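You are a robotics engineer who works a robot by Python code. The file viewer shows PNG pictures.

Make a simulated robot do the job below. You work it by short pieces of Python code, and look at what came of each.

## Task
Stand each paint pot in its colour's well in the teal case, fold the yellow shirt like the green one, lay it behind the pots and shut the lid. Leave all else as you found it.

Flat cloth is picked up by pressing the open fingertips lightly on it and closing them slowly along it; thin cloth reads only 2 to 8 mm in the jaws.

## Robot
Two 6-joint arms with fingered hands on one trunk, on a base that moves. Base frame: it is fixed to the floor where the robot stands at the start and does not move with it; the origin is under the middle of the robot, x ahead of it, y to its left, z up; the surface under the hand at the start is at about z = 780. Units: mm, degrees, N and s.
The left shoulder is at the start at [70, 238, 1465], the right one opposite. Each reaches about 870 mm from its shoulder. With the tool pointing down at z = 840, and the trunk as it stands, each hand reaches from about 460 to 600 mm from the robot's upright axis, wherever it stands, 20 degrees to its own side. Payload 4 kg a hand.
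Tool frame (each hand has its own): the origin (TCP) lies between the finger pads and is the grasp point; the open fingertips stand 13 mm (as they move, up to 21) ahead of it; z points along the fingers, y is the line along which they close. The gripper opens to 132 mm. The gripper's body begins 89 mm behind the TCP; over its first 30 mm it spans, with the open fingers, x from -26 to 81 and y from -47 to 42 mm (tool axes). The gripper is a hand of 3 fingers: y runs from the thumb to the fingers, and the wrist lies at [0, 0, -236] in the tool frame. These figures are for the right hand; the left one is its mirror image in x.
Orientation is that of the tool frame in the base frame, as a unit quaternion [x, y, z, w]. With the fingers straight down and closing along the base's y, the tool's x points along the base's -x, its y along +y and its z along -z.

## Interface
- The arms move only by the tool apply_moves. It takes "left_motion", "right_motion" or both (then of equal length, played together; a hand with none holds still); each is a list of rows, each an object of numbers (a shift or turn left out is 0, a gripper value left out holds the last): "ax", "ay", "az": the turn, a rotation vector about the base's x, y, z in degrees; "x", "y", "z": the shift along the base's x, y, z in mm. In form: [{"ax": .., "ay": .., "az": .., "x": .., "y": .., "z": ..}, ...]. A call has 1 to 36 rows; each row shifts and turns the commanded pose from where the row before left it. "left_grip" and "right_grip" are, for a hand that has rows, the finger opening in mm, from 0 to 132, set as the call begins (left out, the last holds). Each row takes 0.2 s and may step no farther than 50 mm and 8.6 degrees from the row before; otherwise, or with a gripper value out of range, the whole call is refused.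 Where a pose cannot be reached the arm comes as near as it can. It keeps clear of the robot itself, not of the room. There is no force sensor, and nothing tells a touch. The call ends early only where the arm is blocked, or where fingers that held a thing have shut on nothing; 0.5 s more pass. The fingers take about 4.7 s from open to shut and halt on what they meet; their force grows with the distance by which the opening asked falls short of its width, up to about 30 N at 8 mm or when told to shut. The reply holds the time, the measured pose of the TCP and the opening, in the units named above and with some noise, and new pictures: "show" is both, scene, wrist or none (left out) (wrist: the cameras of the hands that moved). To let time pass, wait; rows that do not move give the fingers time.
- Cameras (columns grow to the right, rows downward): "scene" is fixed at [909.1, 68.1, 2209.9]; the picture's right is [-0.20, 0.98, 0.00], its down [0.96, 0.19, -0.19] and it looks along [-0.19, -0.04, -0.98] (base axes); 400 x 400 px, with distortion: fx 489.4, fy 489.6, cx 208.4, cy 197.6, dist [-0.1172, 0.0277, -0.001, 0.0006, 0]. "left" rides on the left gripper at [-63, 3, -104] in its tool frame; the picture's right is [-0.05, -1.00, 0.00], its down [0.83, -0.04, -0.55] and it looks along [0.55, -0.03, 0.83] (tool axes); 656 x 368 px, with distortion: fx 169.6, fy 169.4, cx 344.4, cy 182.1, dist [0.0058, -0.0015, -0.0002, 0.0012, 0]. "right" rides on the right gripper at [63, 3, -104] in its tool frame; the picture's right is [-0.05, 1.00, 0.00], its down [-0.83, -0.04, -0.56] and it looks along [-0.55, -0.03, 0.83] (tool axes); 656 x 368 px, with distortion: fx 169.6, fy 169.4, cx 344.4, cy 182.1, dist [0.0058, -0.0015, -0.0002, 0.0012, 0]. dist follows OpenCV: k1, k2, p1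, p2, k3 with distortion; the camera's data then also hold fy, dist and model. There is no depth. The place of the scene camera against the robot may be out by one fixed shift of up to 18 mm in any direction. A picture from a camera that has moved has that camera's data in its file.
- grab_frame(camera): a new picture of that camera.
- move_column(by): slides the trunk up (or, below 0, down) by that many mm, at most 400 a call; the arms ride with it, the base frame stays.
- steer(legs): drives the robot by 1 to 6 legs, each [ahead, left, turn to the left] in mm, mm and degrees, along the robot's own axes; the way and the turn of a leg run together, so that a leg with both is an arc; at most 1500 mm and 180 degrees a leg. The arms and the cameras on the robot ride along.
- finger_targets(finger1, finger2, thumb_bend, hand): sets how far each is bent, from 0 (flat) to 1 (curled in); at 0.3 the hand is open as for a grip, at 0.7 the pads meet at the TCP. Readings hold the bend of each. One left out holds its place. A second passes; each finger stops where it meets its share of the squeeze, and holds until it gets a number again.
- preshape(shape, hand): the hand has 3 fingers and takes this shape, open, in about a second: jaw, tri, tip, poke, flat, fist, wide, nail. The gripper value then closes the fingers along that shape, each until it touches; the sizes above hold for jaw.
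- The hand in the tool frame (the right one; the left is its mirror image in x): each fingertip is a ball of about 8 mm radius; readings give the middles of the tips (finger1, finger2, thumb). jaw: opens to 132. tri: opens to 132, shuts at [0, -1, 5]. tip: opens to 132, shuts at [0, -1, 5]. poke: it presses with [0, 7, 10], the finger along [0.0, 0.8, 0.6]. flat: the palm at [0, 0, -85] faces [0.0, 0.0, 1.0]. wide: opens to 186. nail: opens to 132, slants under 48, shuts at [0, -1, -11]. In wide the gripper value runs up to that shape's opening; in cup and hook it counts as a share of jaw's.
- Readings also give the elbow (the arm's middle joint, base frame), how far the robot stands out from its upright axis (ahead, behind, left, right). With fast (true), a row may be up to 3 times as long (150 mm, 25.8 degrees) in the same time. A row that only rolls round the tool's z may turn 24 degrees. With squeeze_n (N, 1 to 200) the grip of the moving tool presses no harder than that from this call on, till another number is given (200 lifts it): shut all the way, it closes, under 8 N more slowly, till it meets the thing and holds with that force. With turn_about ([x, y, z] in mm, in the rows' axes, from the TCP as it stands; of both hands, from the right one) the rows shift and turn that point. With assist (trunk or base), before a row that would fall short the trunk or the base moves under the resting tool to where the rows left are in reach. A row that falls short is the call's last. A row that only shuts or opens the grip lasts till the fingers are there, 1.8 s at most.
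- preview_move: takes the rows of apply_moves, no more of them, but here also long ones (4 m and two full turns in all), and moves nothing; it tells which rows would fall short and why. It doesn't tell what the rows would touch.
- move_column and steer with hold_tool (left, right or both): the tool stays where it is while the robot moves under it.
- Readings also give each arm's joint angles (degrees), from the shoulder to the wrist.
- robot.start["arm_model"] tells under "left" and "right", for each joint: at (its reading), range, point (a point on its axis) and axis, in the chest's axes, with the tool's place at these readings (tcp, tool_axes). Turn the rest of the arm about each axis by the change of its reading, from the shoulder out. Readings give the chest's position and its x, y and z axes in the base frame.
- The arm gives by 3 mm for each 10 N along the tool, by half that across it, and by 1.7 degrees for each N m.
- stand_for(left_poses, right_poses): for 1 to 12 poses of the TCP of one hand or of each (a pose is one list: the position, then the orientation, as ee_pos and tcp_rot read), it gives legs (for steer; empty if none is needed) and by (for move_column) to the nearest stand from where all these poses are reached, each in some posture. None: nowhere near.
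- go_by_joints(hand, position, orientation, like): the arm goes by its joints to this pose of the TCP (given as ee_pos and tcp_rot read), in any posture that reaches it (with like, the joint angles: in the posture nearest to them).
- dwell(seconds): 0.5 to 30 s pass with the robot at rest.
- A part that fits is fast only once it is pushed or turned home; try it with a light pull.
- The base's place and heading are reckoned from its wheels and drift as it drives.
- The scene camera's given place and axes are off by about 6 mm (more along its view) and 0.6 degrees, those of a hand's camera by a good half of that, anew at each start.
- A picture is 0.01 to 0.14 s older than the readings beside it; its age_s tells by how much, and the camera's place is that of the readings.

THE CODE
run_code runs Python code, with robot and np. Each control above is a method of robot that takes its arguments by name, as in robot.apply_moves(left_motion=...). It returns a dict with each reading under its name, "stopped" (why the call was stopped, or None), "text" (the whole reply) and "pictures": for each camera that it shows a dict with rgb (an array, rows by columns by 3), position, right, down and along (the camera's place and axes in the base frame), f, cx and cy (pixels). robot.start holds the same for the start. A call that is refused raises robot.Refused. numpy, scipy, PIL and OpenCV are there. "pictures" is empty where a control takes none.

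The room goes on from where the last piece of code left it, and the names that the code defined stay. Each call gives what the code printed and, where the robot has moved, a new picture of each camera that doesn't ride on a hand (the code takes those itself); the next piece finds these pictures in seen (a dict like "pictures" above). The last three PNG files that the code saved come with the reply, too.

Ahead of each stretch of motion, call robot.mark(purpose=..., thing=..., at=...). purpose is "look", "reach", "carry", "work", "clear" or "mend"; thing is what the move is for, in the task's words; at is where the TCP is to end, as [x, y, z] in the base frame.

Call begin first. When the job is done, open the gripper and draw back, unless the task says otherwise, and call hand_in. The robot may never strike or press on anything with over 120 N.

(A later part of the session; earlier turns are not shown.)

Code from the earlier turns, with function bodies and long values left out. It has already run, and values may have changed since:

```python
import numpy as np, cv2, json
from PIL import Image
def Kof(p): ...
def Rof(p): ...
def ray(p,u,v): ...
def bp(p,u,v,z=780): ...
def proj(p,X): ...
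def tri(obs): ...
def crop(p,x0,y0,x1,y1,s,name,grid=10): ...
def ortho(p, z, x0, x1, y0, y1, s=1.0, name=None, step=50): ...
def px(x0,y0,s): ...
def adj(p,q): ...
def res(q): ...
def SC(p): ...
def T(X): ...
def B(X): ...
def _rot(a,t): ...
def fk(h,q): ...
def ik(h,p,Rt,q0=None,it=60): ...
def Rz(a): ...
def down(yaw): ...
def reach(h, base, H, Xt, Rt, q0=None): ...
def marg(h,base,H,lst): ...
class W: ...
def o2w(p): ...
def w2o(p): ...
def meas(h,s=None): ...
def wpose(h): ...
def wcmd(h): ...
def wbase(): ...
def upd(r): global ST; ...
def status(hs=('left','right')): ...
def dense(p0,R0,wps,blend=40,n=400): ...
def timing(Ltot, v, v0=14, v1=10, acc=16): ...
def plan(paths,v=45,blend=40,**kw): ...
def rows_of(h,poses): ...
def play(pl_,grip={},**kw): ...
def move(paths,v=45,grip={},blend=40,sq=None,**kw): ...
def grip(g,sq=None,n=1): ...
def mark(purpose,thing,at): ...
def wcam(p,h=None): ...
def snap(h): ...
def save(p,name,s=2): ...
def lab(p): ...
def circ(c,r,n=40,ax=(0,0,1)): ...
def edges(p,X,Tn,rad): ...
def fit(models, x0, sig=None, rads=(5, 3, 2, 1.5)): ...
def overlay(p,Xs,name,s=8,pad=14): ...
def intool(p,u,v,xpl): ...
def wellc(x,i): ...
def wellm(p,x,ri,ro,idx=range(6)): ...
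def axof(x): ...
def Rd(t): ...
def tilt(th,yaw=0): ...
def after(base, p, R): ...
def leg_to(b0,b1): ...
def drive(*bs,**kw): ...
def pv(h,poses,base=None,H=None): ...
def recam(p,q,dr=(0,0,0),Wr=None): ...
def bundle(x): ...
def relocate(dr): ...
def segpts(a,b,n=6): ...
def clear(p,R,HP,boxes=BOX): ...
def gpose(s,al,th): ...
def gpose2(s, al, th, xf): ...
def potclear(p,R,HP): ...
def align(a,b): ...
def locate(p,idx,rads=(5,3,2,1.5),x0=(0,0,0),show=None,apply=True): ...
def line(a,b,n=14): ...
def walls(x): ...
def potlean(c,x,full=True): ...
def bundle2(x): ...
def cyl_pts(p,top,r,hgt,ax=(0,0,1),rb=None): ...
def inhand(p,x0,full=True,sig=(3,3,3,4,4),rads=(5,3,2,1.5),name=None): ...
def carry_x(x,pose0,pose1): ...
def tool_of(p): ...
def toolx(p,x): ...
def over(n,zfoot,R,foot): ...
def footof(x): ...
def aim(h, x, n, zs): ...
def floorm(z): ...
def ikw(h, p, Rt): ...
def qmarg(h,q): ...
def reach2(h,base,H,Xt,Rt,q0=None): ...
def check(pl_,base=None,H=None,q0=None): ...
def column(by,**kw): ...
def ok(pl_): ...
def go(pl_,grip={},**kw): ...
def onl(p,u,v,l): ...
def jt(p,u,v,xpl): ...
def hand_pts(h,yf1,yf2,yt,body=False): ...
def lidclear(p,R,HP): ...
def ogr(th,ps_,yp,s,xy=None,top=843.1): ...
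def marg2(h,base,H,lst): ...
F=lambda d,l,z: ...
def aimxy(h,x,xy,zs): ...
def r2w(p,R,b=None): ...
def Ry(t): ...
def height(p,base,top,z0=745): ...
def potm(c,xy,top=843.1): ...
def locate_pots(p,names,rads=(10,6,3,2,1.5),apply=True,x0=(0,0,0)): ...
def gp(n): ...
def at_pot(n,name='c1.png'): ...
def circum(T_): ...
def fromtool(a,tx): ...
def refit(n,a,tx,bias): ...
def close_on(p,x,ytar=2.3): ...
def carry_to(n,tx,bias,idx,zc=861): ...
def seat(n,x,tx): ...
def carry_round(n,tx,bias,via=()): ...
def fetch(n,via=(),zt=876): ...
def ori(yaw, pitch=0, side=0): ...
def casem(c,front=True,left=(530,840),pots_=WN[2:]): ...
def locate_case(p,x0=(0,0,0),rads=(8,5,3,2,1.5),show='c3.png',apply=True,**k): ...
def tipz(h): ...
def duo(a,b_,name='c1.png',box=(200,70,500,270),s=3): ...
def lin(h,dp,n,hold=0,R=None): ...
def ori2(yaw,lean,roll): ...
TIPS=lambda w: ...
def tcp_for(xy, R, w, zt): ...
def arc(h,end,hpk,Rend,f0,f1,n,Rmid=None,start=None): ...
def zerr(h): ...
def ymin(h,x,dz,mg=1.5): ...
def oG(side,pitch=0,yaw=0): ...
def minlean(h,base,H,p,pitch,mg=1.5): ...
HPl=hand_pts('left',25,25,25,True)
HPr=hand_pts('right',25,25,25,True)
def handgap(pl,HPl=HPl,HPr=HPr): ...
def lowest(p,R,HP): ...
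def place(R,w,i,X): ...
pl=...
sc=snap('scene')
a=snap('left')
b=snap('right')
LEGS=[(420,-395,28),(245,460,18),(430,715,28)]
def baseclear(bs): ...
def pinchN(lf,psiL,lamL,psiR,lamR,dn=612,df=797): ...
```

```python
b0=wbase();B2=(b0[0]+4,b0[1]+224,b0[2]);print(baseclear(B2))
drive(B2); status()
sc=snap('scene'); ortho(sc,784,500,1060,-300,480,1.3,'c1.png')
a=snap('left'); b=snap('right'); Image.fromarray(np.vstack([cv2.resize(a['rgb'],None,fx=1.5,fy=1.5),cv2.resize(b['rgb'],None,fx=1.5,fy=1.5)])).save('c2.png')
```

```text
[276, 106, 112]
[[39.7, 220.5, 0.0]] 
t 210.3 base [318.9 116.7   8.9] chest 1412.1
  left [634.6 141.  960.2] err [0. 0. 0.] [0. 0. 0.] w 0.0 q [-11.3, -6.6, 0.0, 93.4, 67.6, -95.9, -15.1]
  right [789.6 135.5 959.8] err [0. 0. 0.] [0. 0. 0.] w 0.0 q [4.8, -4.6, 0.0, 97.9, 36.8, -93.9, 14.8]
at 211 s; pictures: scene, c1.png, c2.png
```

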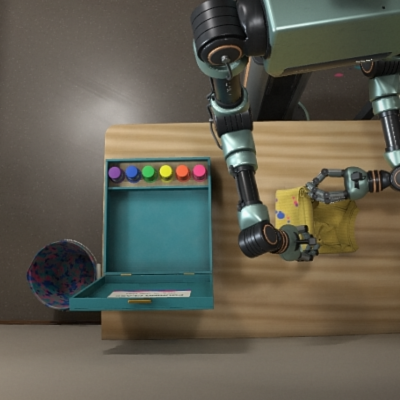

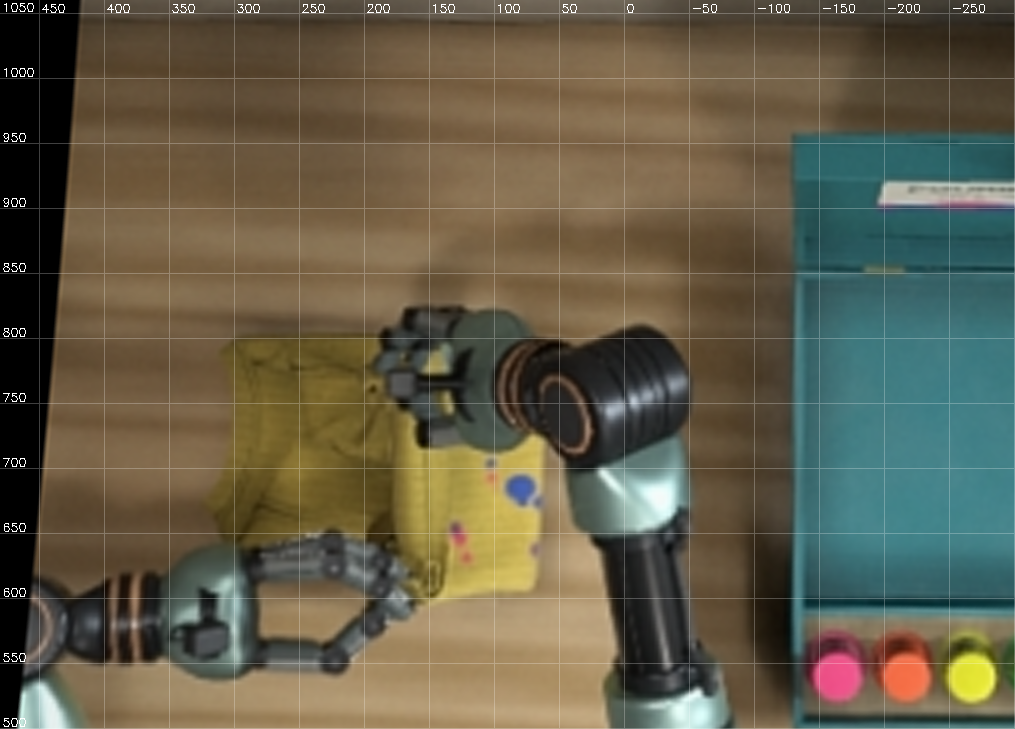

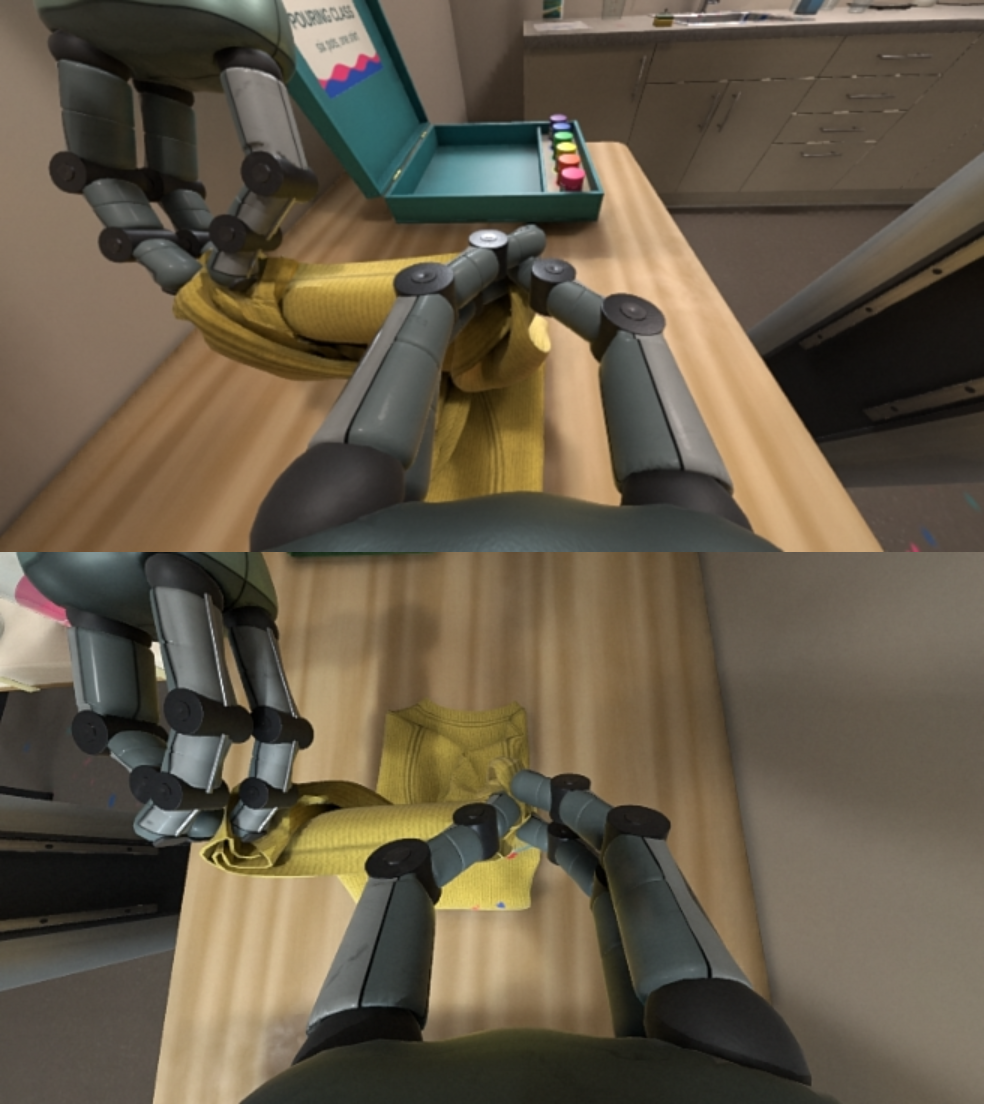

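```python
pl=plan({'left':[((636,186,928),oG(70,-7)),((638,218,880),oG(68,-9)),((640,233,834),oG(68,-10))],
         'right':[((791,181,928),oG(-53,-2)),((793,213,880),oG(-61,-3)),((795,229,834),oG(-65,-4))]},v=22,blend=25,v0=10,v1=8)
print(handgap(pl),[int(lowest(p,R,HPl)) for p,R in pl['left']],[int(lowest(p,R,HPr)) for p,R in pl['right']])
go(pl); status()
sc=snap('scene'); ortho(sc,790,500,1060,-300,480,1.3,'c1.png')
a=snap('left'); b=snap('right'); Image.fromarray(np.vstack([cv2.resize(a['rgb'],None,fx=1.5,fy=1.5),cv2.resize(b['rgb'],None,fx=1.5,fy=1.5)])).save('c2.png')
```

```text
[67, 68, 69, 70, 70, 70, 69, 69, 69, 69] [936, 926, 915, 902, 888, 873, 857, 840, 823, 817] [935, 926, 917, 905, 891, 874, 857, 839, 821, 814]
left margins [4, 6, 8, 10, 11, 13, 14, 14, 14, 15] max step 5 q end [ -2.3   5.5   0.   64.7  73.6 -86.5 -38.9]
right margins [4, 3, 3, 3, 2, 2, 2, 2, 2, 2] max step 9 q end [ 16.5  -6.5   0.   43.2  67.4 -64.6 -27.1]
t 213.1 base [318.8 116.6   8.9] chest 1412.1
  left [639.7 232.7 834.2] err [-0.3 -0.3  0.2] [ 0.  -0.1  0. ] w 0.0 q [-2.5, 5.3, 0.0, 65.4, 73.3, -86.6, -38.7]
  right [794.4 228.1 834. ] err [-0.6 -0.9  0. ] [ 0.2  0.1 -0.3] w 0.0 q [15.4, -6.2, 0.0, 45.3, 67.6, -64.7, -26.4]
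at 213 s; pictures: scene, c1.png, c2.png
```

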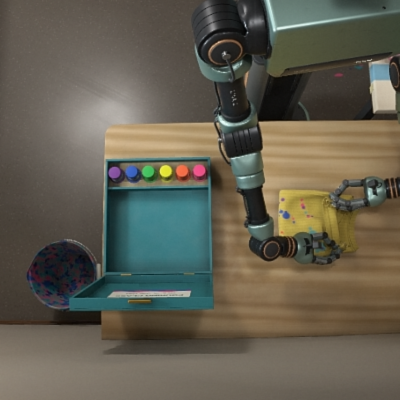

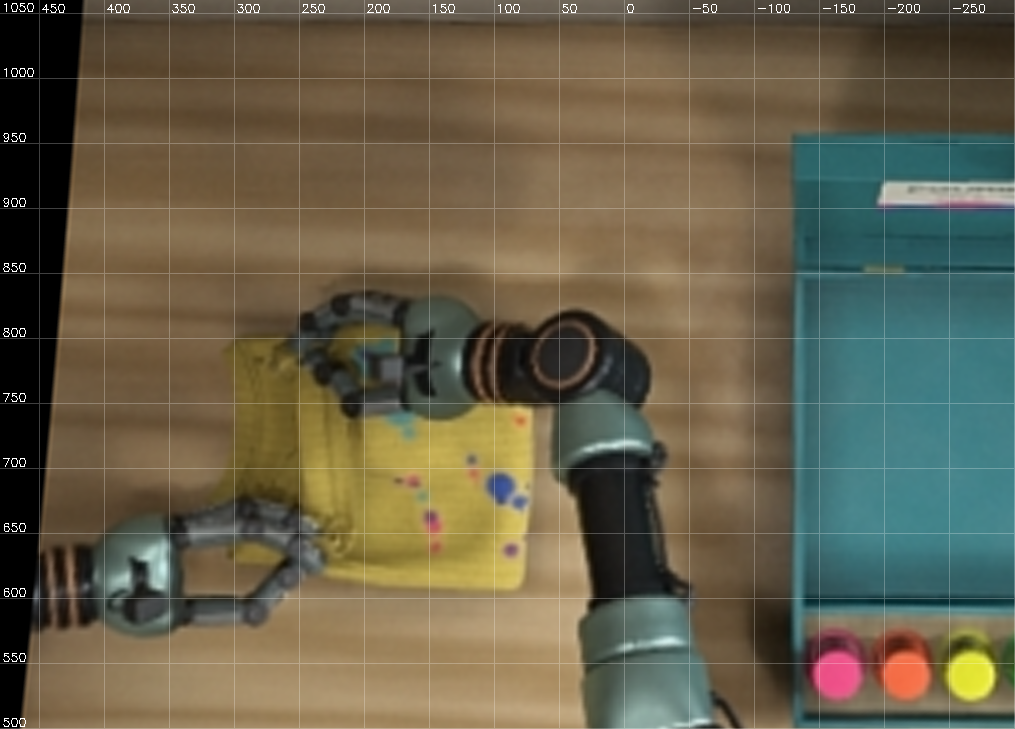

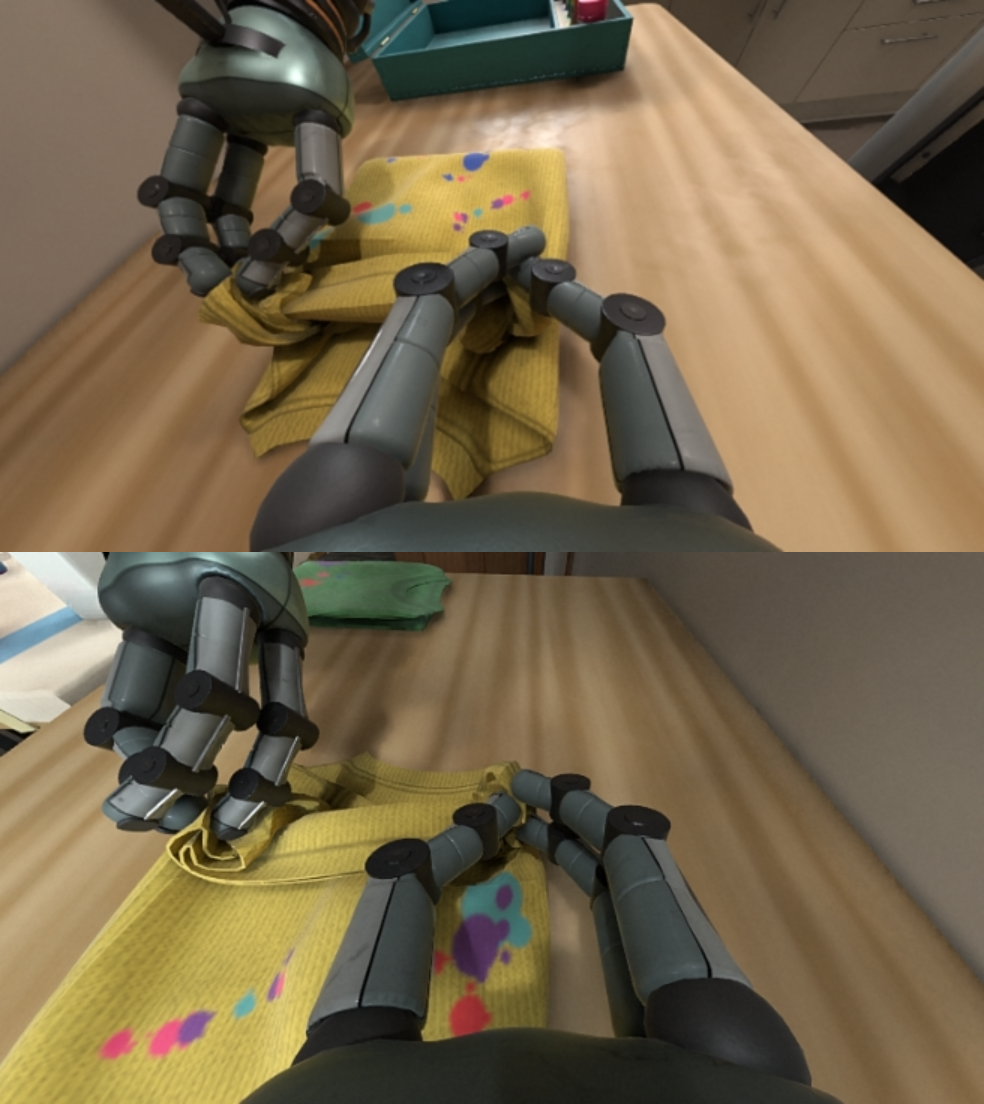

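```python
status()
mark('clear','yellow shirt',(785,200,880))
grip({'left':30,'right':30},n=1); status()
sc=snap('scene'); ortho(sc,800,560,880,0,400,2.5,'c1.png')
a=snap('left'); b=snap('right'); duo(a,b,'c2.png',box=(100,90,450,340),s=2.6)
```

```text
t 213.1 base [318.8 116.6   8.9] chest 1412.1
  left [639.7 232.7 834.2] err [-0.3 -0.3  0.2] [ 0.  -0.1  0. ] w 0.0 q [-2.5, 5.3, 0.0, 65.4, 73.3, -86.6, -38.7]
  right [794.4 228.1 834. ] err [-0.6 -0.9  0. ] [ 0.2  0.1 -0.3] w 0.0 q [15.4, -6.2, 0.0, 45.3, 67.6, -64.7, -26.4]
t 214.5 base [318.8 116.6   8.9] chest 1412.1
  left [639.8 232.6 834.3] err [-0.2 -0.4  0.3] [ 0.  -0.1  0. ] w 32.0 q [-2.6, 5.3, 0.0, 65.5, 73.2, -86.6, -38.6]
  right [794.5 228.3 833.9] err [-0.5 -0.7 -0.1] [ 0.1 -0.  -0.3] w 29.5 q [15.4, -6.3, 0.0, 45.4, 67.5, -64.7, -26.3]
at 215 s; pictures: scene, c1.png, c2.png
```

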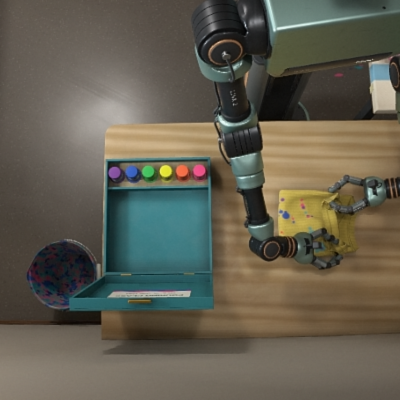

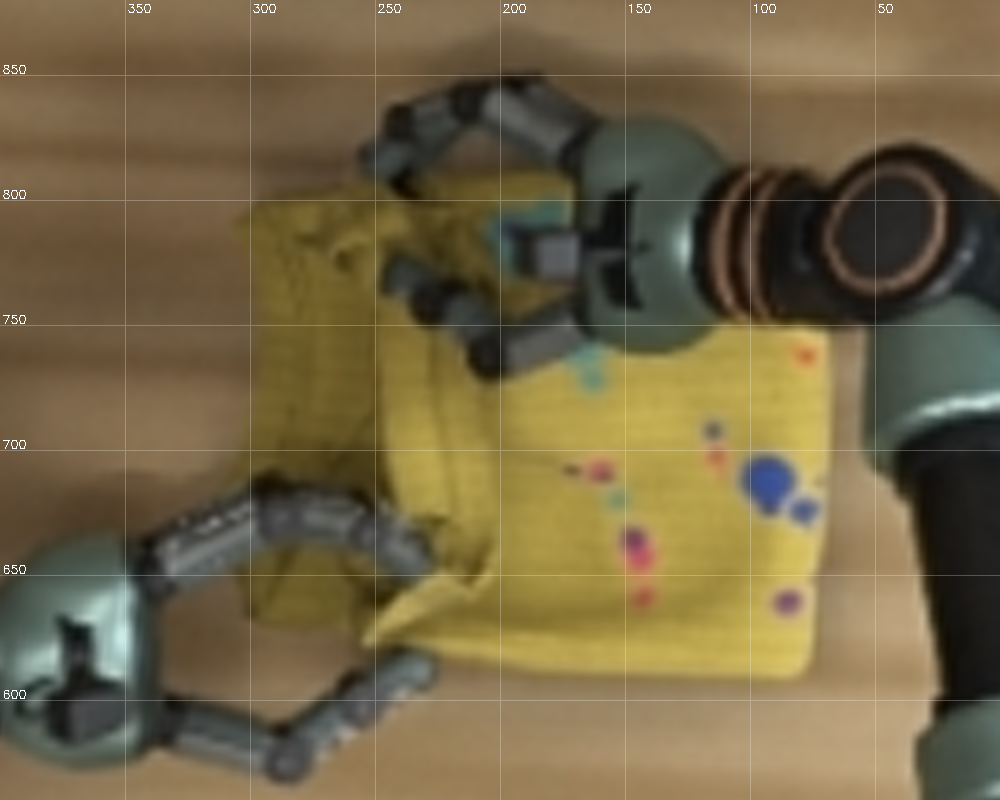

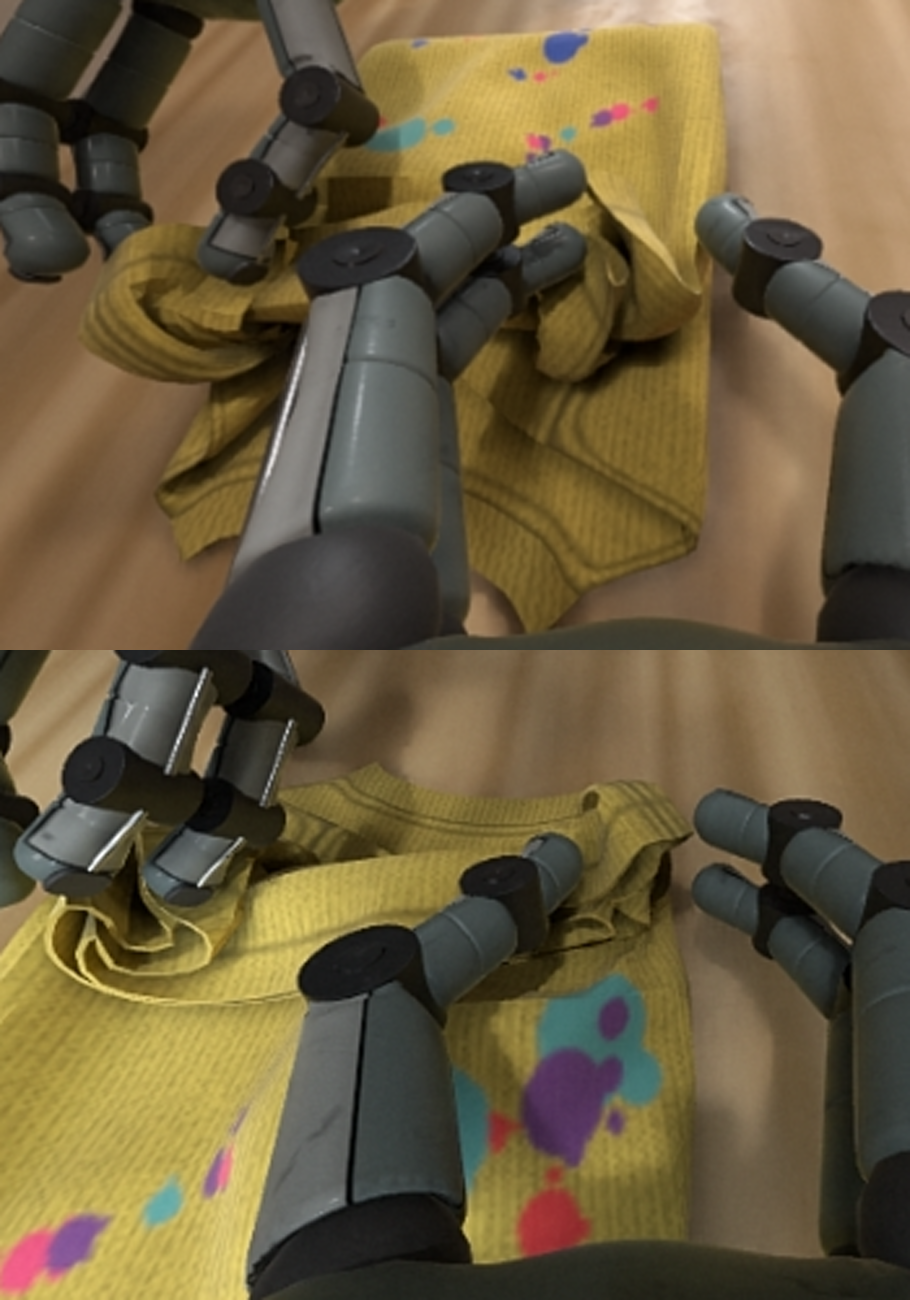

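```python
A2,B2_,S2=a,b,sc
# epipolar helper: show where the ray of a pixel falls at given heights in other pictures
def epi(p,u,v,zs,others):
    for z in zs:
        X=bp(p,u,v,z);print(z,X.round(0),[proj(o,X)[0].round(1).tolist() for o in others])
crop(b,100,120,380,250,4,'c1.png'); crop(a,110,90,400,270,4,'c2.png'); crop(sc,270,180,365,265,10,'c3.png')
def pinchP(lfn,lff,psiL,lamL,psiR,lamR,dn=610,df=800,rho=23):
    RLn=oG(lamL,-4,psiL);RRn=ori2(-psiR,lamR,-rho)
    return (np.array([dn+14,lfn+14,800.]),RLn),(np.array([df-26,lff+16,802.]),RRn)
for prm in ((45,46,20,40),(40,42,10,30),(45,42,0,25),(55,38,0,20)):
    RLn=oG(prm[1],-14,prm[0]);
    tl,tr=pinchP(78,68,*prm);best=(-99,)
    for db in (330,355,380):
        for hd in range(15,34,3):
            for lb in range(-150,0,10):
                bs=(db,lb,hd)
                if min(baseclear(bs)[:2])<28 or baseclear(bs)[2]<18: continue
                wl=Rz(hd).T@(tl[0]-236*tl[1][:,2]-[db,lb,0]);wr=Rz(hd).T@(tr[0]-236*tr[1][:,2]-[db,lb,0])
                if wl[1]<175 or wr[1]>-150 or wl[0]<225: continue
                for H in (1412,1360):
                    m=min(reach2('left',bs,H,*tl)[1],reach2('right',bs,H,*tr)[1])
                    if m>best[0]: best=(round(m,1),bs,H,wl[:2].round(),wr[:2].round())
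    print(prm,best)
```

```text
(45, 46, 20, 40) (np.float64(4.1), (330, -120, 27), 1412, array([295., 213.]), array([ 516., -185.]))
(40, 42, 10, 30) (np.float64(2.1), (330, -110, 27), 1412, array([306., 198.]), array([ 515., -168.]))
(45, 42, 0, 25) (np.float64(1.0), (355, -110, 30), 1412, array([281., 190.]), array([ 493., -167.]))
(55, 38, 0, 20) (-99,)
at 215 s; pictures: c1.png, c2.png, c3.png
```

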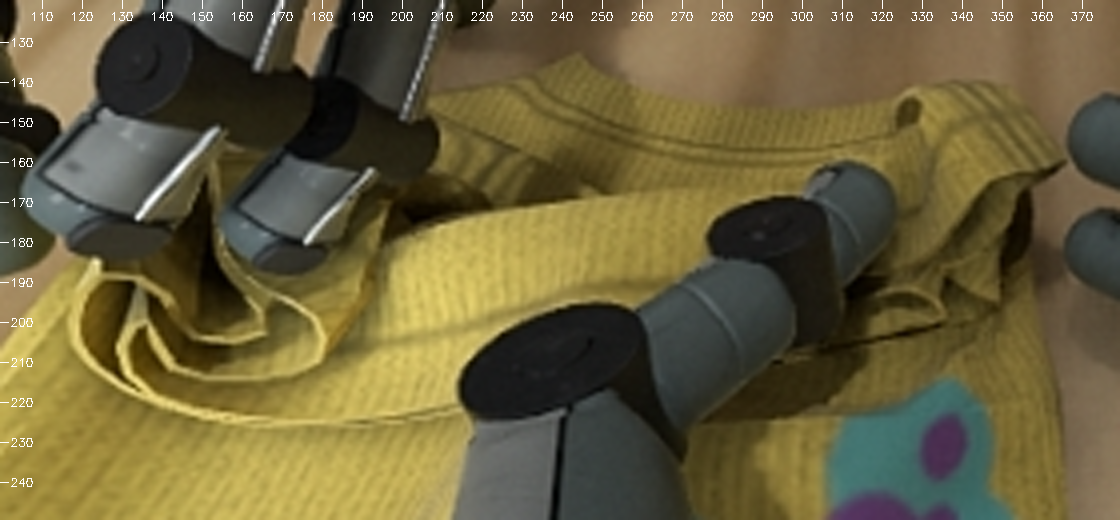

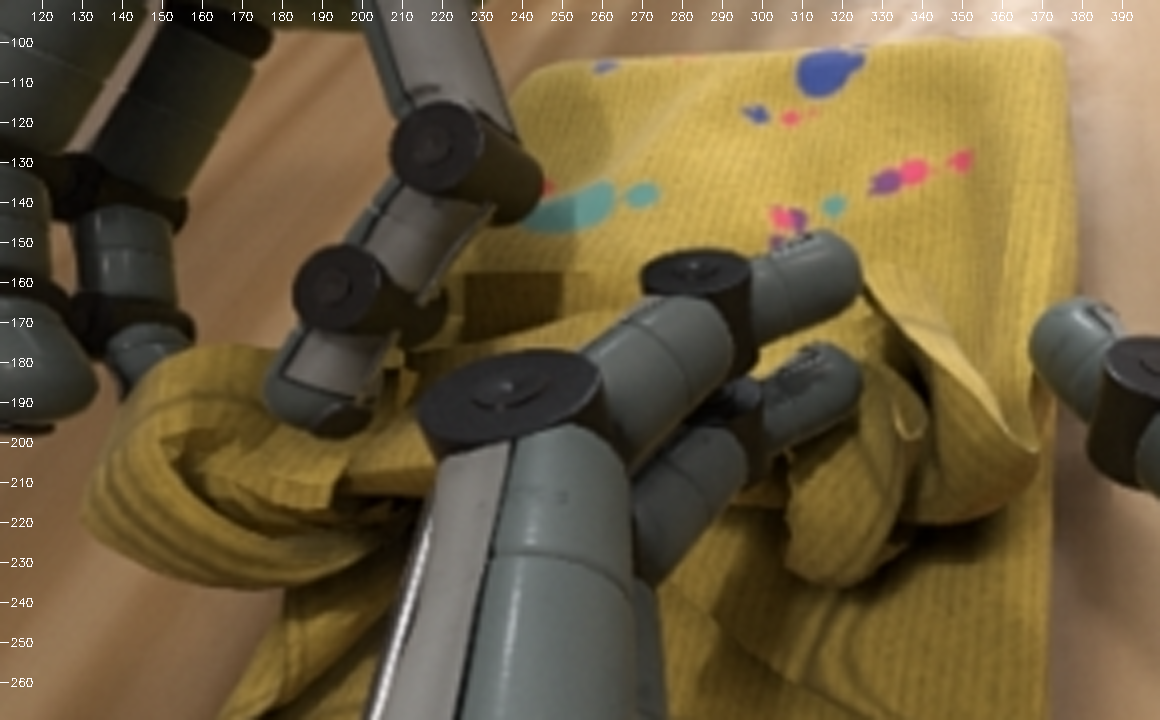

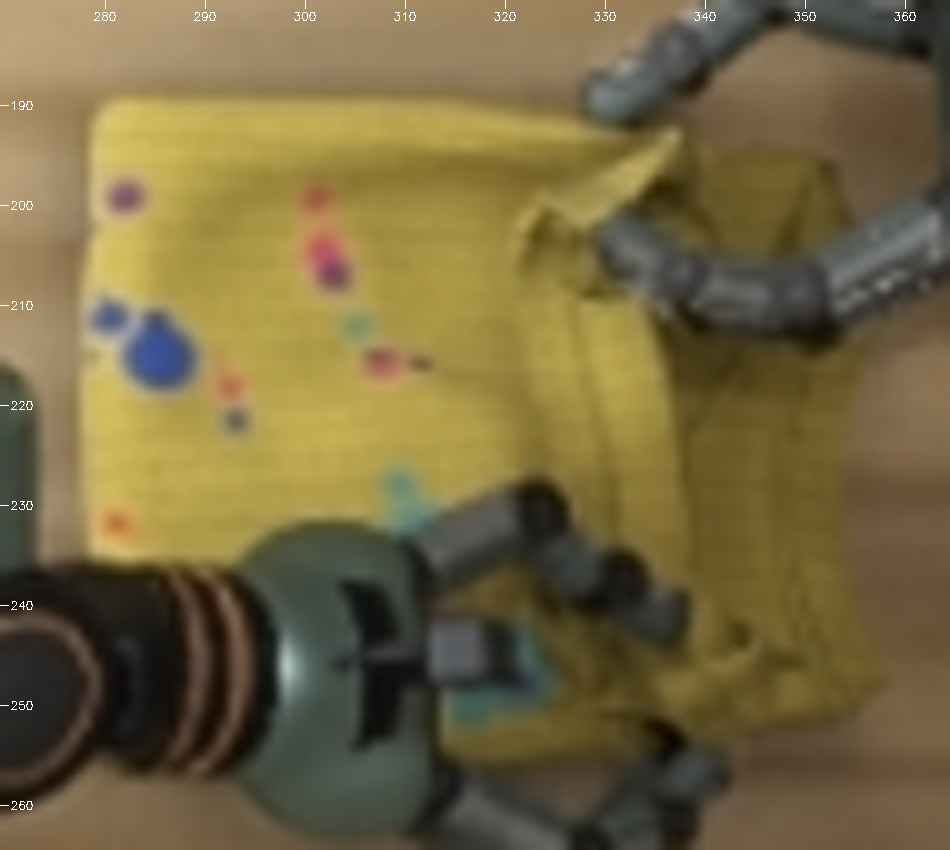

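```python
T=lambda *o:print(np.round(tri(o)[0],1),[x.tolist() for x in tri(o)[1]])
T((A2,314,108),(S2,285.3,215));T((A2,331,135),(S2,303,207));T((A2,318,141),(S2,305.2,212));T((A2,306,144),(S2,307.7,215.7));T((A2,270,138),(S2,309.5,228))
print('wad');T((B2_,122,189),(S2,323.5,200));T((B2_,122,189),(A2,326,160));T((B2_,181,207),(S2,324,207));T((B2_,180,225),(S2,322,214))
T((A2,369,204),(S2,337,192.5))
print('far');T((B2_,365,160),(A2,130,217));T((B2_,327,148),(S2,343,243));T((B2_,327,148),(A2,192,216))
epi(B2_,335,198,(805,812,819,826),[S2]);epi(B2_,298,208,(805,812,819),[S2]);epi(B2_,333,230,(795,802,809),[S2]);epi(B2_,260,168,(805,812,819,826),[S2,A2])
```

```text
[688.4  91.7 804.2] [[0.4, -0.2], [0.0, 0.2]]
[663.4 146.4 800.7] [[-0.9, 0.3], [-0.1, -0.3]]
[678.7 152.6 798.7] [[-0.7, 0.2], [-0.1, -0.2]]
[690.9 159.  801.6] [[-0.3, 0.1], [-0.1, -0.1]]
[729.  159.2 814.3] [[-0.9, 0.4], [-0.3, -0.3]]
wad
[652.7 209.1 837. ] [[-8.6, 11.6], [2.6, 0.5]]
[653.9 217.4 837.1] [[1.9, -0.5], [0.5, -0.9]]
[668.2 212.1 809.7] [[-2.8, 5.0], [1.3, 0.2]]
[691.1 196.3 827.8] [[0.1, -0.4], [-0.1, 0.0]]
[624.9 247.8 819.4] [[-1.5, 0.4], [-0.1, -0.3]]
far
[814.  252.6 823.5] [[1.4, -2.4], [4.5, -1.1]]
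[780.4 250.5 837.8] [[-1.9, -0.1], [-0.0, 0.5]]
[775.  256.4 820.8] [[-6.5, 8.5], [-15.1, 4.4]]
805 [787. 224. 805.] [[331.5, 247.0]]
812 [787. 221. 812.] [[330.9, 246.9]]
819 [787. 217. 819.] [[330.3, 246.8]]
826 [788. 214. 826.] [[329.7, 246.7]]
805 [757. 216. 805.] [[328.0, 237.0]]
812 [759. 213. 812.] [[327.6, 237.4]]
819 [761. 210. 819.] [[327.2, 237.8]]
795 [785. 200. 795.] [[322.6, 246.9]]
802 [785. 198. 802.] [[322.5, 246.8]]
809 [786. 196. 809.] [[322.4, 246.7]]
805 [717. 256. 805.] [[340.6, 223.4], [255.8, 225.7]]
812 [721. 251. 812.] [[339.6, 224.4], [248.5, 216.6]]
819 [725. 246. 819.] [[338.5, 225.5], [241.0, 207.3]]
826 [729. 241. 826.] [[337.5, 226.6], [233.2, 197.5]]
at 215 s; pictures: none, as the robot has not moved
```

```python
def pinchP(lfn,lff,psiL,lamL,psiR,lamR,dn=610,df=803,rho=23,pit=-20):
    RLn=oG(lamL,pit,psiL);RRn=ori2(-psiR,lamR,-rho)
    return (np.array([dn+12,lfn+14,801.]),RLn),(np.array([df-26,lff+12,802.]),RRn)
for prm in ((45,48,20,40),(40,46,15,35),(45,46,10,35),(50,48,15,35),(40,44,20,40)):
    tl,tr=pinchP(78,68,*prm);best=(-99,)
    for db in (310,330,355):
        for hd in range(21,34,3):
            for lb in range(-160,-60,10):
                bs=(db,lb,hd)
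                if min(baseclear(bs)[:2])<28 or baseclear(bs)[2]<18: continue
                wl=Rz(hd).T@(tl[0]-236*tl[1][:,2]-[db,lb,0]);wr=Rz(hd).T@(tr[0]-236*tr[1][:,2]-[db,lb,0])
                if wl[1]<175 or wr[1]>-150 or wl[0]<225: continue
                for H in (1412,):
                    m=min(reach2('left',bs,H,*tl)[1],reach2('right',bs,H,*tr)[1])
                    if m>best[0]: best=(round(m,1),bs,H,wl[:2].round(),wr[:2].round(),baseclear(bs))
    print(prm,best)
BS=(330,117,27);print(baseclear(BS))
for p in ((715,175,850),(715,195,815),(715,250,860),(715,305,835)):
    print(p,[ (s,round(reach2('right',BS,1412,p,oG(-s,0))[1],1)) for s in (45,55,65,72)])
```

```text
(45, 48, 20, 40) (np.float64(4.1), (330, -120, 27), 1412, array([251., 206.]), array([ 517., -190.]), [36, 319, 72])
(40, 46, 15, 35) (np.float64(3.2), (330, -120, 27), 1412, array([264., 209.]), array([ 520., -177.]), [36, 319, 72])
(45, 46, 10, 35) (np.float64(3.0), (330, -120, 27), 1412, array([251., 200.]), array([ 533., -173.]), [36, 319, 72])
(50, 48, 15, 35) (np.float64(2.4), (330, -120, 27), 1412, array([238., 197.]), array([ 520., -177.]), [36, 319, 72])
(40, 44, 20, 40) (np.float64(3.5), (355, -110, 27), 1412, array([236., 205.]), array([ 490., -187.]), [33, 319, 47])
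[248, 104, 72]
(715, 175, 850) [(45, np.float64(15.6)), (55, np.float64(19.0)), (65, np.float64(20.6)), (72, np.float64(20.8))]
(715, 195, 815) [(45, np.float64(11.7)), (55, np.float64(15.0)), (65, np.float64(16.7)), (72, np.float64(17.1))]
(715, 250, 860) [(45, np.float64(3.0)), (55, np.float64(7.5)), (65, np.float64(10.4)), (72, np.float64(11.6))]
(715, 305, 835) [(45, np.float64(-3.7)), (55, np.float64(0.6)), (65, np.float64(3.8)), (72, np.float64(5.4))]
at 215 s; pictures: none, as the robot has not moved
```

```python
RLp=oG(46,-20,40)
tL=(np.array([622,324,922.]),RLp);tR=(np.array([716,160,855.]),oG(-65,0))
aL=after(BS,*tL);aR=after(BS,*tR);print(aL[0].round(),aR[0].round())
pl=plan({'left':[((637,252,852),oG(67,-10,2)),((640,250,895),oG(60,-13,9)),aL],'right':[((794,218,858),oG(-65,-4,-1)),((775,150,868),oG(-65,-2,-7)),aR]},v=38,blend=25)
HPw=hand_pts('right',68,68,68,True);HPl=hand_pts('left',24,24,24,True)
print(len(pl['left']),handgap(pl,HPl,HPw),[int(lowest(p,R,HPl)) for p,R in pl['left']],[int(lowest(p,R,HPw)) for p,R in pl['right']],[int(clear(p,R,HPw)) for p,R in pl['right']],lidclear(*aR,HPw))
mark('reach','yellow shirt',(716,195,818))
go(pl,grip={'right':120})
drive(BS); status()
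sc=snap('scene'); ortho(sc,805,560,880,0,400,2.5,'c1.png')
a=snap('left'); b=snap('right'); Image.fromarray(np.vstack([cv2.resize(a['rgb'],None,fx=1.5,fy=1.5),cv2.resize(b['rgb'],None,fx=1.5,fy=1.5)])).save('c2.png')
```

```text
[661. 223. 922.] [699.  37. 855.]
9 [45, 56, 71, 88, 103, 114, 128, 139, 144] [825, 843, 865, 880, 886, 892, 897, 901, 902] [829, 843, 846, 847, 844, 840, 837, 835, 834] [122, 119, 102, 89, 77, 69, 65, 60, 59] (np.float64(148.1), np.float64(263.4), np.float64(53.1))
left margins [16, 18, 18, 17, 14, 11, 6, 2, 0] max step 11 q end [-28.2  -9.    0.  115.9  38.6 -67.9 -10. ]
right margins [3, 4, 7, 10, 13, 17, 20, 22, 23] max step 9 q end [-20.4  14.    0.   85.9  89.1 -57.7 -13.9]
[[10.8, -3.1, 18.11]] 
t 218.5 base [332.2 116.9  27.4] chest 1412.1
  left [622.  321.4 922.1] err [0. 0. 0.] [0. 0. 0.] w 31.3 q [-28.1, -9.2, 0.0, 115.8, 38.8, -68.2, -10.5]
  right [715.  156.6 855.6] err [0. 0. 0.] [0. 0. 0.] w 119.2 q [-21.0, 14.4, 0.0, 86.8, 89.2, -57.2, -13.4]
at 219 s; pictures: scene, c1.png, c2.png
```

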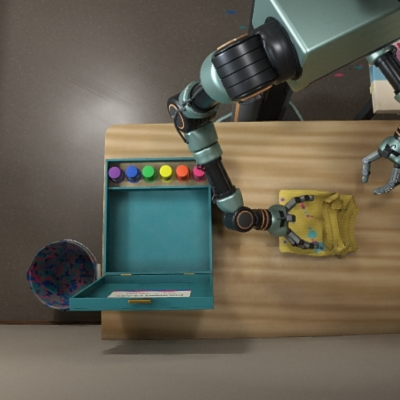

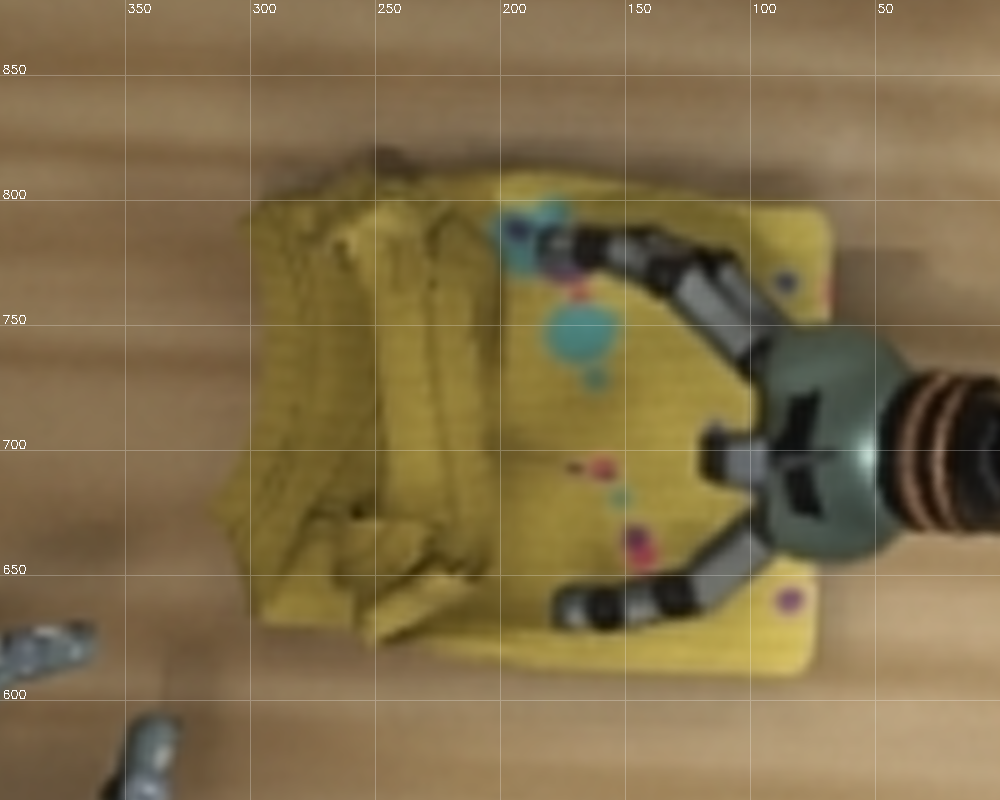

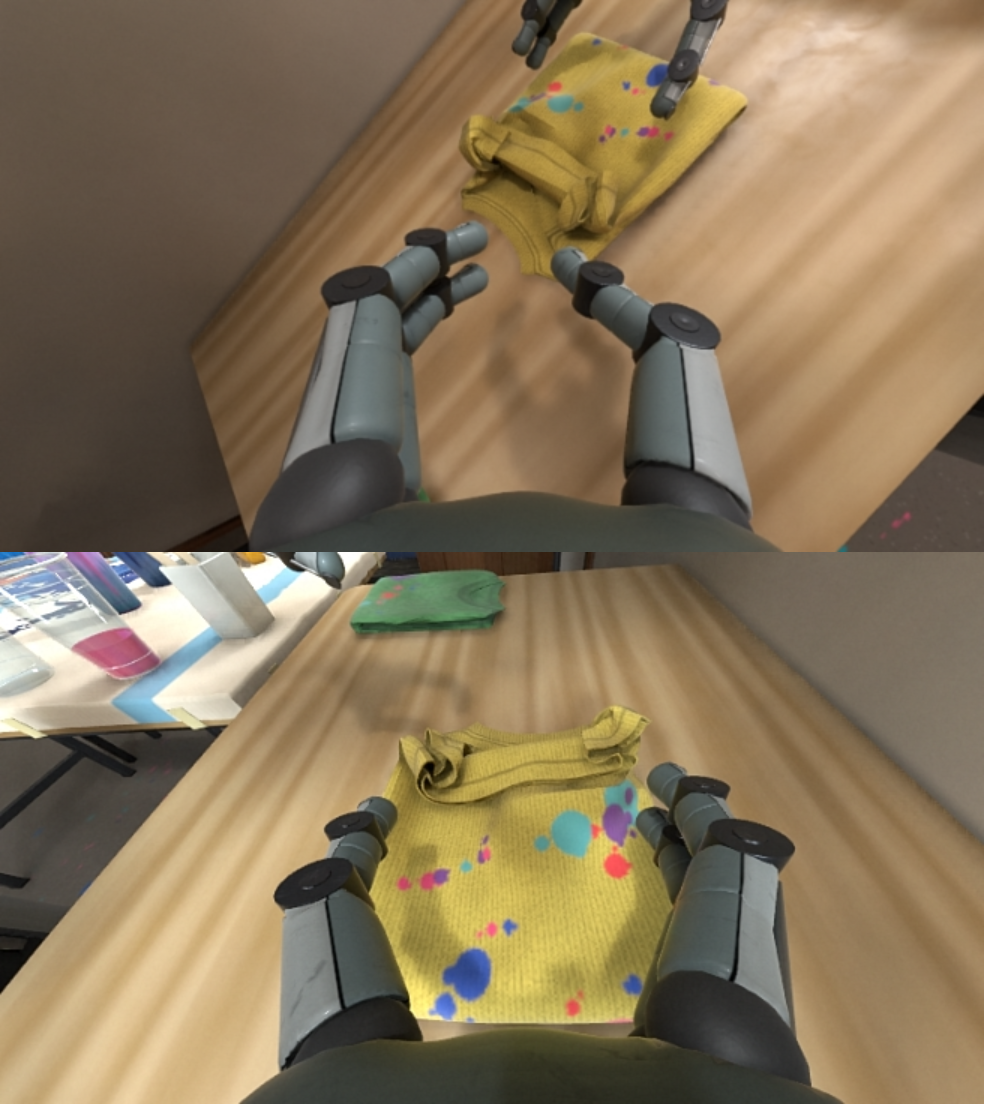

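```python
A3,B3,S3=a,b,sc
crop(b,250,90,450,250,5.5,'c1.png'); crop(a,295,40,465,190,6,'c2.png')
for X in ((688.4,91.7,804.2),(663.4,146.4,800.7),(678.7,152.6,798.7),(729,159.2,814.3)): print(proj(b,X)[0].round(1),proj(a,X)[0].round(1))
print(tipz('right').round(1))
```

```text
[315.8 282.7] [437.6  48.3]
[294.2 217.7] [427.9  86.3]
[310.8 211.7] [415.7  86.7]
[361.7 196.4] [384.8  69.6]
[[783.4 165.8 865.5]
 [783.3 155.2 842.6]
 [644.7 160.8 854. ]]
at 219 s; pictures: c1.png, c2.png
```

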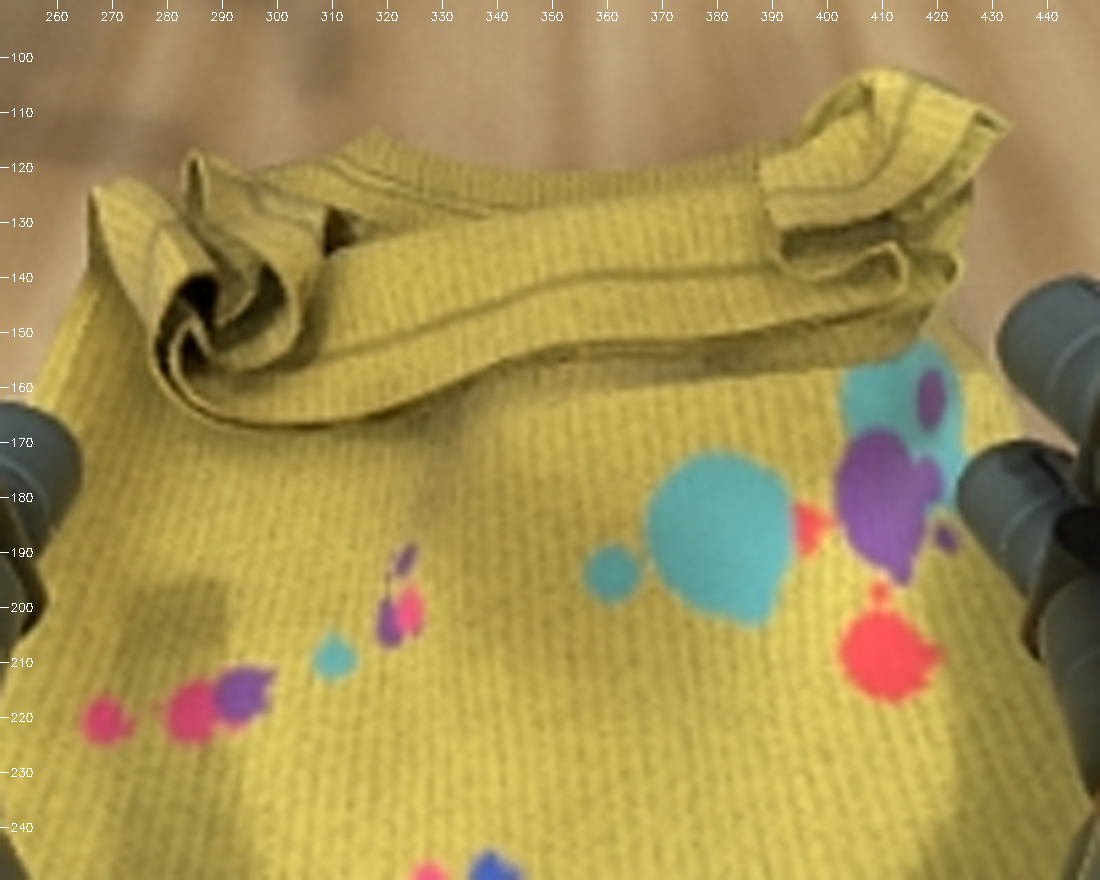

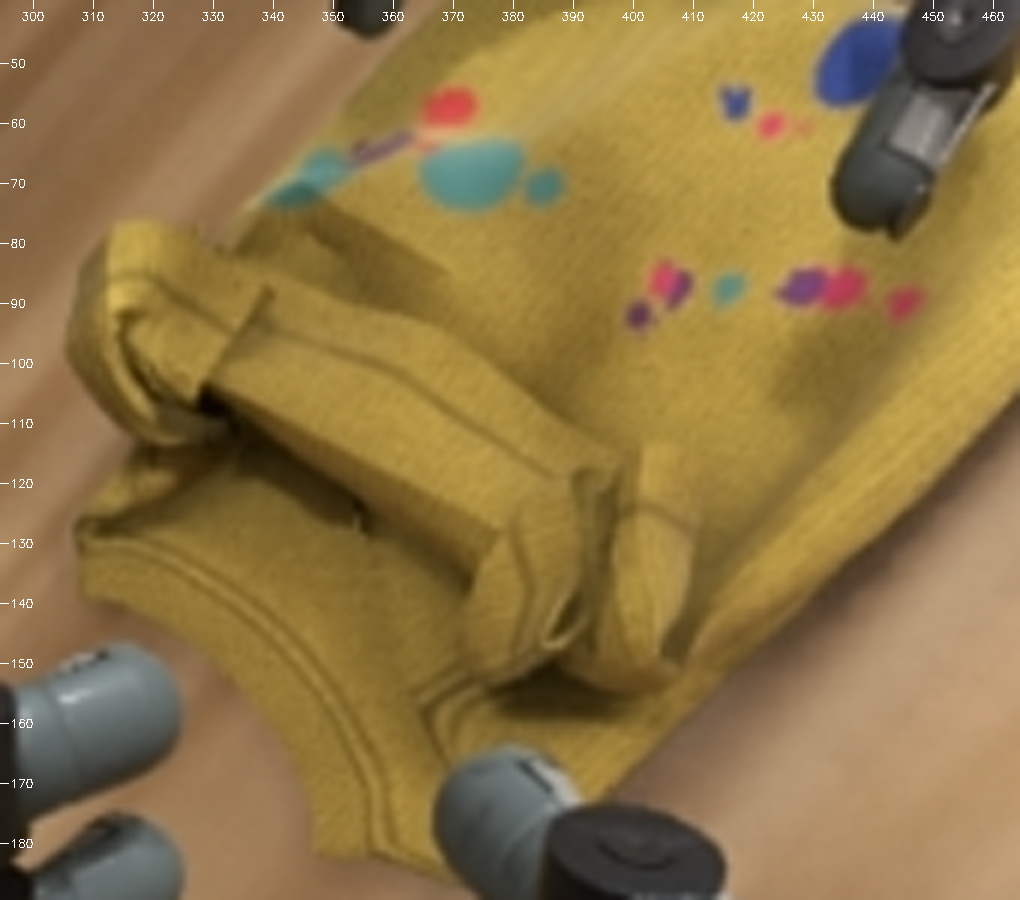

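```python
print('layer');T((B3,361,194),(A3,385,70.5));T((B3,380,187),(A3,373,68.5));T((B3,411,209),(A3,369,57.5));T((B3,323,191),(A3,401,92));T((B3,268.5,220.5),(A3,445,90));T((B3,419,162),(A3,345,68))
print('far wad');T((B3,390,131),(A3,339,87.5));T((B3,388,118),(A3,328,104));T((B3,433,112),(A3,306,96));T((B3,408,104),(A3,314,91))
print('near wad');T((B3,284,140),(A3,403,113));T((B3,284,117),(A3,386,147));T((B3,266,124),(A3,407,152))
print('hem edge, against scene l=204..208')
for u,v in ((283,163),(300,167),(320,164),(345,154),(370,152),(400,149),(420,145)):
    print((u,v),[(z,bp(B3,u,v,z)[:2].round(0).tolist(),proj(A3,bp(B3,u,v,z))[0].round(0).tolist()) for z in (808,816,824,832)])
```

```text
layer
[727.9 161.  815. ] [[-0.6, 0.4], [-0.4, -0.1]]
[746.1 166.7 816.5] [[-0.5, 0.4], [-0.3, -0.1]]
[772.6 146.9 808.3] [[-0.5, 0.3], [-0.3, -0.1]]
[690.2 172.4 803.2] [[-0.6, 0.4], [-0.5, -0.0]]
[639.8 143.7 803.2] [[-0.1, 0.1], [-0.1, 0.0]]
[785.1 188.5 822.4] [[-1.0, 0.7], [-0.6, -0.4]]
far wad
[762.1 224.2 830.6] [[-0.7, 0.6], [-0.5, -0.3]]
[765.1 251.8 824.2] [[-1.0, 0.9], [-0.8, -0.4]]
[817.4 259.1 821.4] [[-2.5, 2.0], [-1.6, -1.2]]
[784.3 252.2 841.2] [[-0.1, 0.1], [-0.1, -0.1]]
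near wad
[653.9 215.6 834.9] [[-0.8, 0.4], [-0.7, -0.0]]
[644.7 260.1 828.3] [[-0.5, 0.3], [-0.6, -0.1]]
[622.1 251.6 826. ] [[-2.1, 0.9], [-2.2, -0.1]]
hem edge, against scene l=204..208
(283, 163) [(808, [645.0, 208.0], [411.0, 123.0]), (816, [649.0, 202.0], [412.0, 115.0]), (824, [653.0, 195.0], [413.0, 106.0]), (832, [657.0, 189.0], [414.0, 97.0])]
(300, 167) [(808, [665.0, 201.0], [402.0, 113.0]), (816, [668.0, 195.0], [403.0, 105.0]), (824, [671.0, 189.0], [404.0, 97.0]), (832, [674.0, 183.0], [406.0, 88.0])]
(320, 164) [(808, [687.0, 204.0], [388.0, 108.0]), (816, [689.0, 198.0], [390.0, 100.0]), (824, [690.0, 192.0], [391.0, 92.0]), (832, [692.0, 186.0], [393.0, 84.0])]
(345, 154) [(808, [715.0, 217.0], [368.0, 106.0]), (816, [715.0, 210.0], [370.0, 99.0]), (824, [715.0, 203.0], [372.0, 92.0]), (832, [715.0, 196.0], [374.0, 83.0])]
(370, 152) [(808, [743.0, 218.0], [354.0, 99.0]), (816, [742.0, 211.0], [356.0, 92.0]), (824, [741.0, 204.0], [359.0, 85.0]), (832, [739.0, 197.0], [361.0, 78.0])]
(400, 149) [(808, [777.0, 220.0], [338.0, 91.0]), (816, [774.0, 213.0], [341.0, 85.0]), (824, [771.0, 206.0], [344.0, 79.0]), (832, [768.0, 199.0], [346.0, 72.0])]
(420, 145) [(808, [801.0, 224.0], [327.0, 88.0]), (816, [796.0, 217.0], [330.0, 82.0]), (824, [792.0, 209.0], [333.0, 76.0]), (832, [787.0, 202.0], [336.0, 69.0])]
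at 219 s; pictures: none, as the robot has not moved
```

```python
Rs=oG(-65,-6.5)
def thumb_at(l,z,d=655): 
    tp=np.array([0,-54-10.5,4.]);return (np.array([d,l,z])-Rs@tp,Rs)
p_,_=thumb_at(205,821);print(p_.round(1),(p_+np.array([[12,62,5.3],[-12,62,5.3],[0,-64.5,4]])@Rs.T).round(1))
mark('work','yellow shirt',thumb_at(296,832)[0])
pl=plan({'right':[thumb_at(182,832),thumb_at(200,821),thumb_at(216,821),thumb_at(225,834),thumb_at(238,845),thumb_at(252,849)]},v=11,blend=8,v0=10,v1=8)
print(len(pl['right']))
go(pl,grip={'right':108}); status(); print(tipz('right').round(1))
sc=snap('scene'); ortho(sc,805,560,880,0,400,2.5,'c1.png')
a=snap('left'); b=snap('right'); duo(a,b,'c2.png',box=(220,20,520,240),s=3)
```

```text
[718.9 201.4 830. ] [[779.5 211.2 845.6]
 [782.  201.1 824. ]
 [655.  205.  821. ]]
12
right margins [23, 21, 20, 19, 18, 16, 15, 14, 13, 13, 11, 10] max step 2 q end [-16.1   1.3   0.   85.3  74.8 -54.8 -15.7]
t 221.2 base [332.3 117.   27.4] chest 1412.1
  left [622.7 322.4 921.7] err [ 0.6  1.  -0.4] [-0.   0.   0.1] w 31.3 q [-28.1, -9.2, 0.0, 115.9, 38.8, -68.2, -10.5]
  right [719.2 249.3 858. ] err [0.3 0.9 0. ] [-0.1 -0.1  0.1] w 105.8 q [-15.5, 1.1, 0.0, 85.2, 74.2, -55.3, -15.5]
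[[779.4 259.  873.1]
 [780.2 248.7 851.5]
 [657.4 253.  848.8]]
at 222 s; pictures: scene, c1.png, c2.png
```

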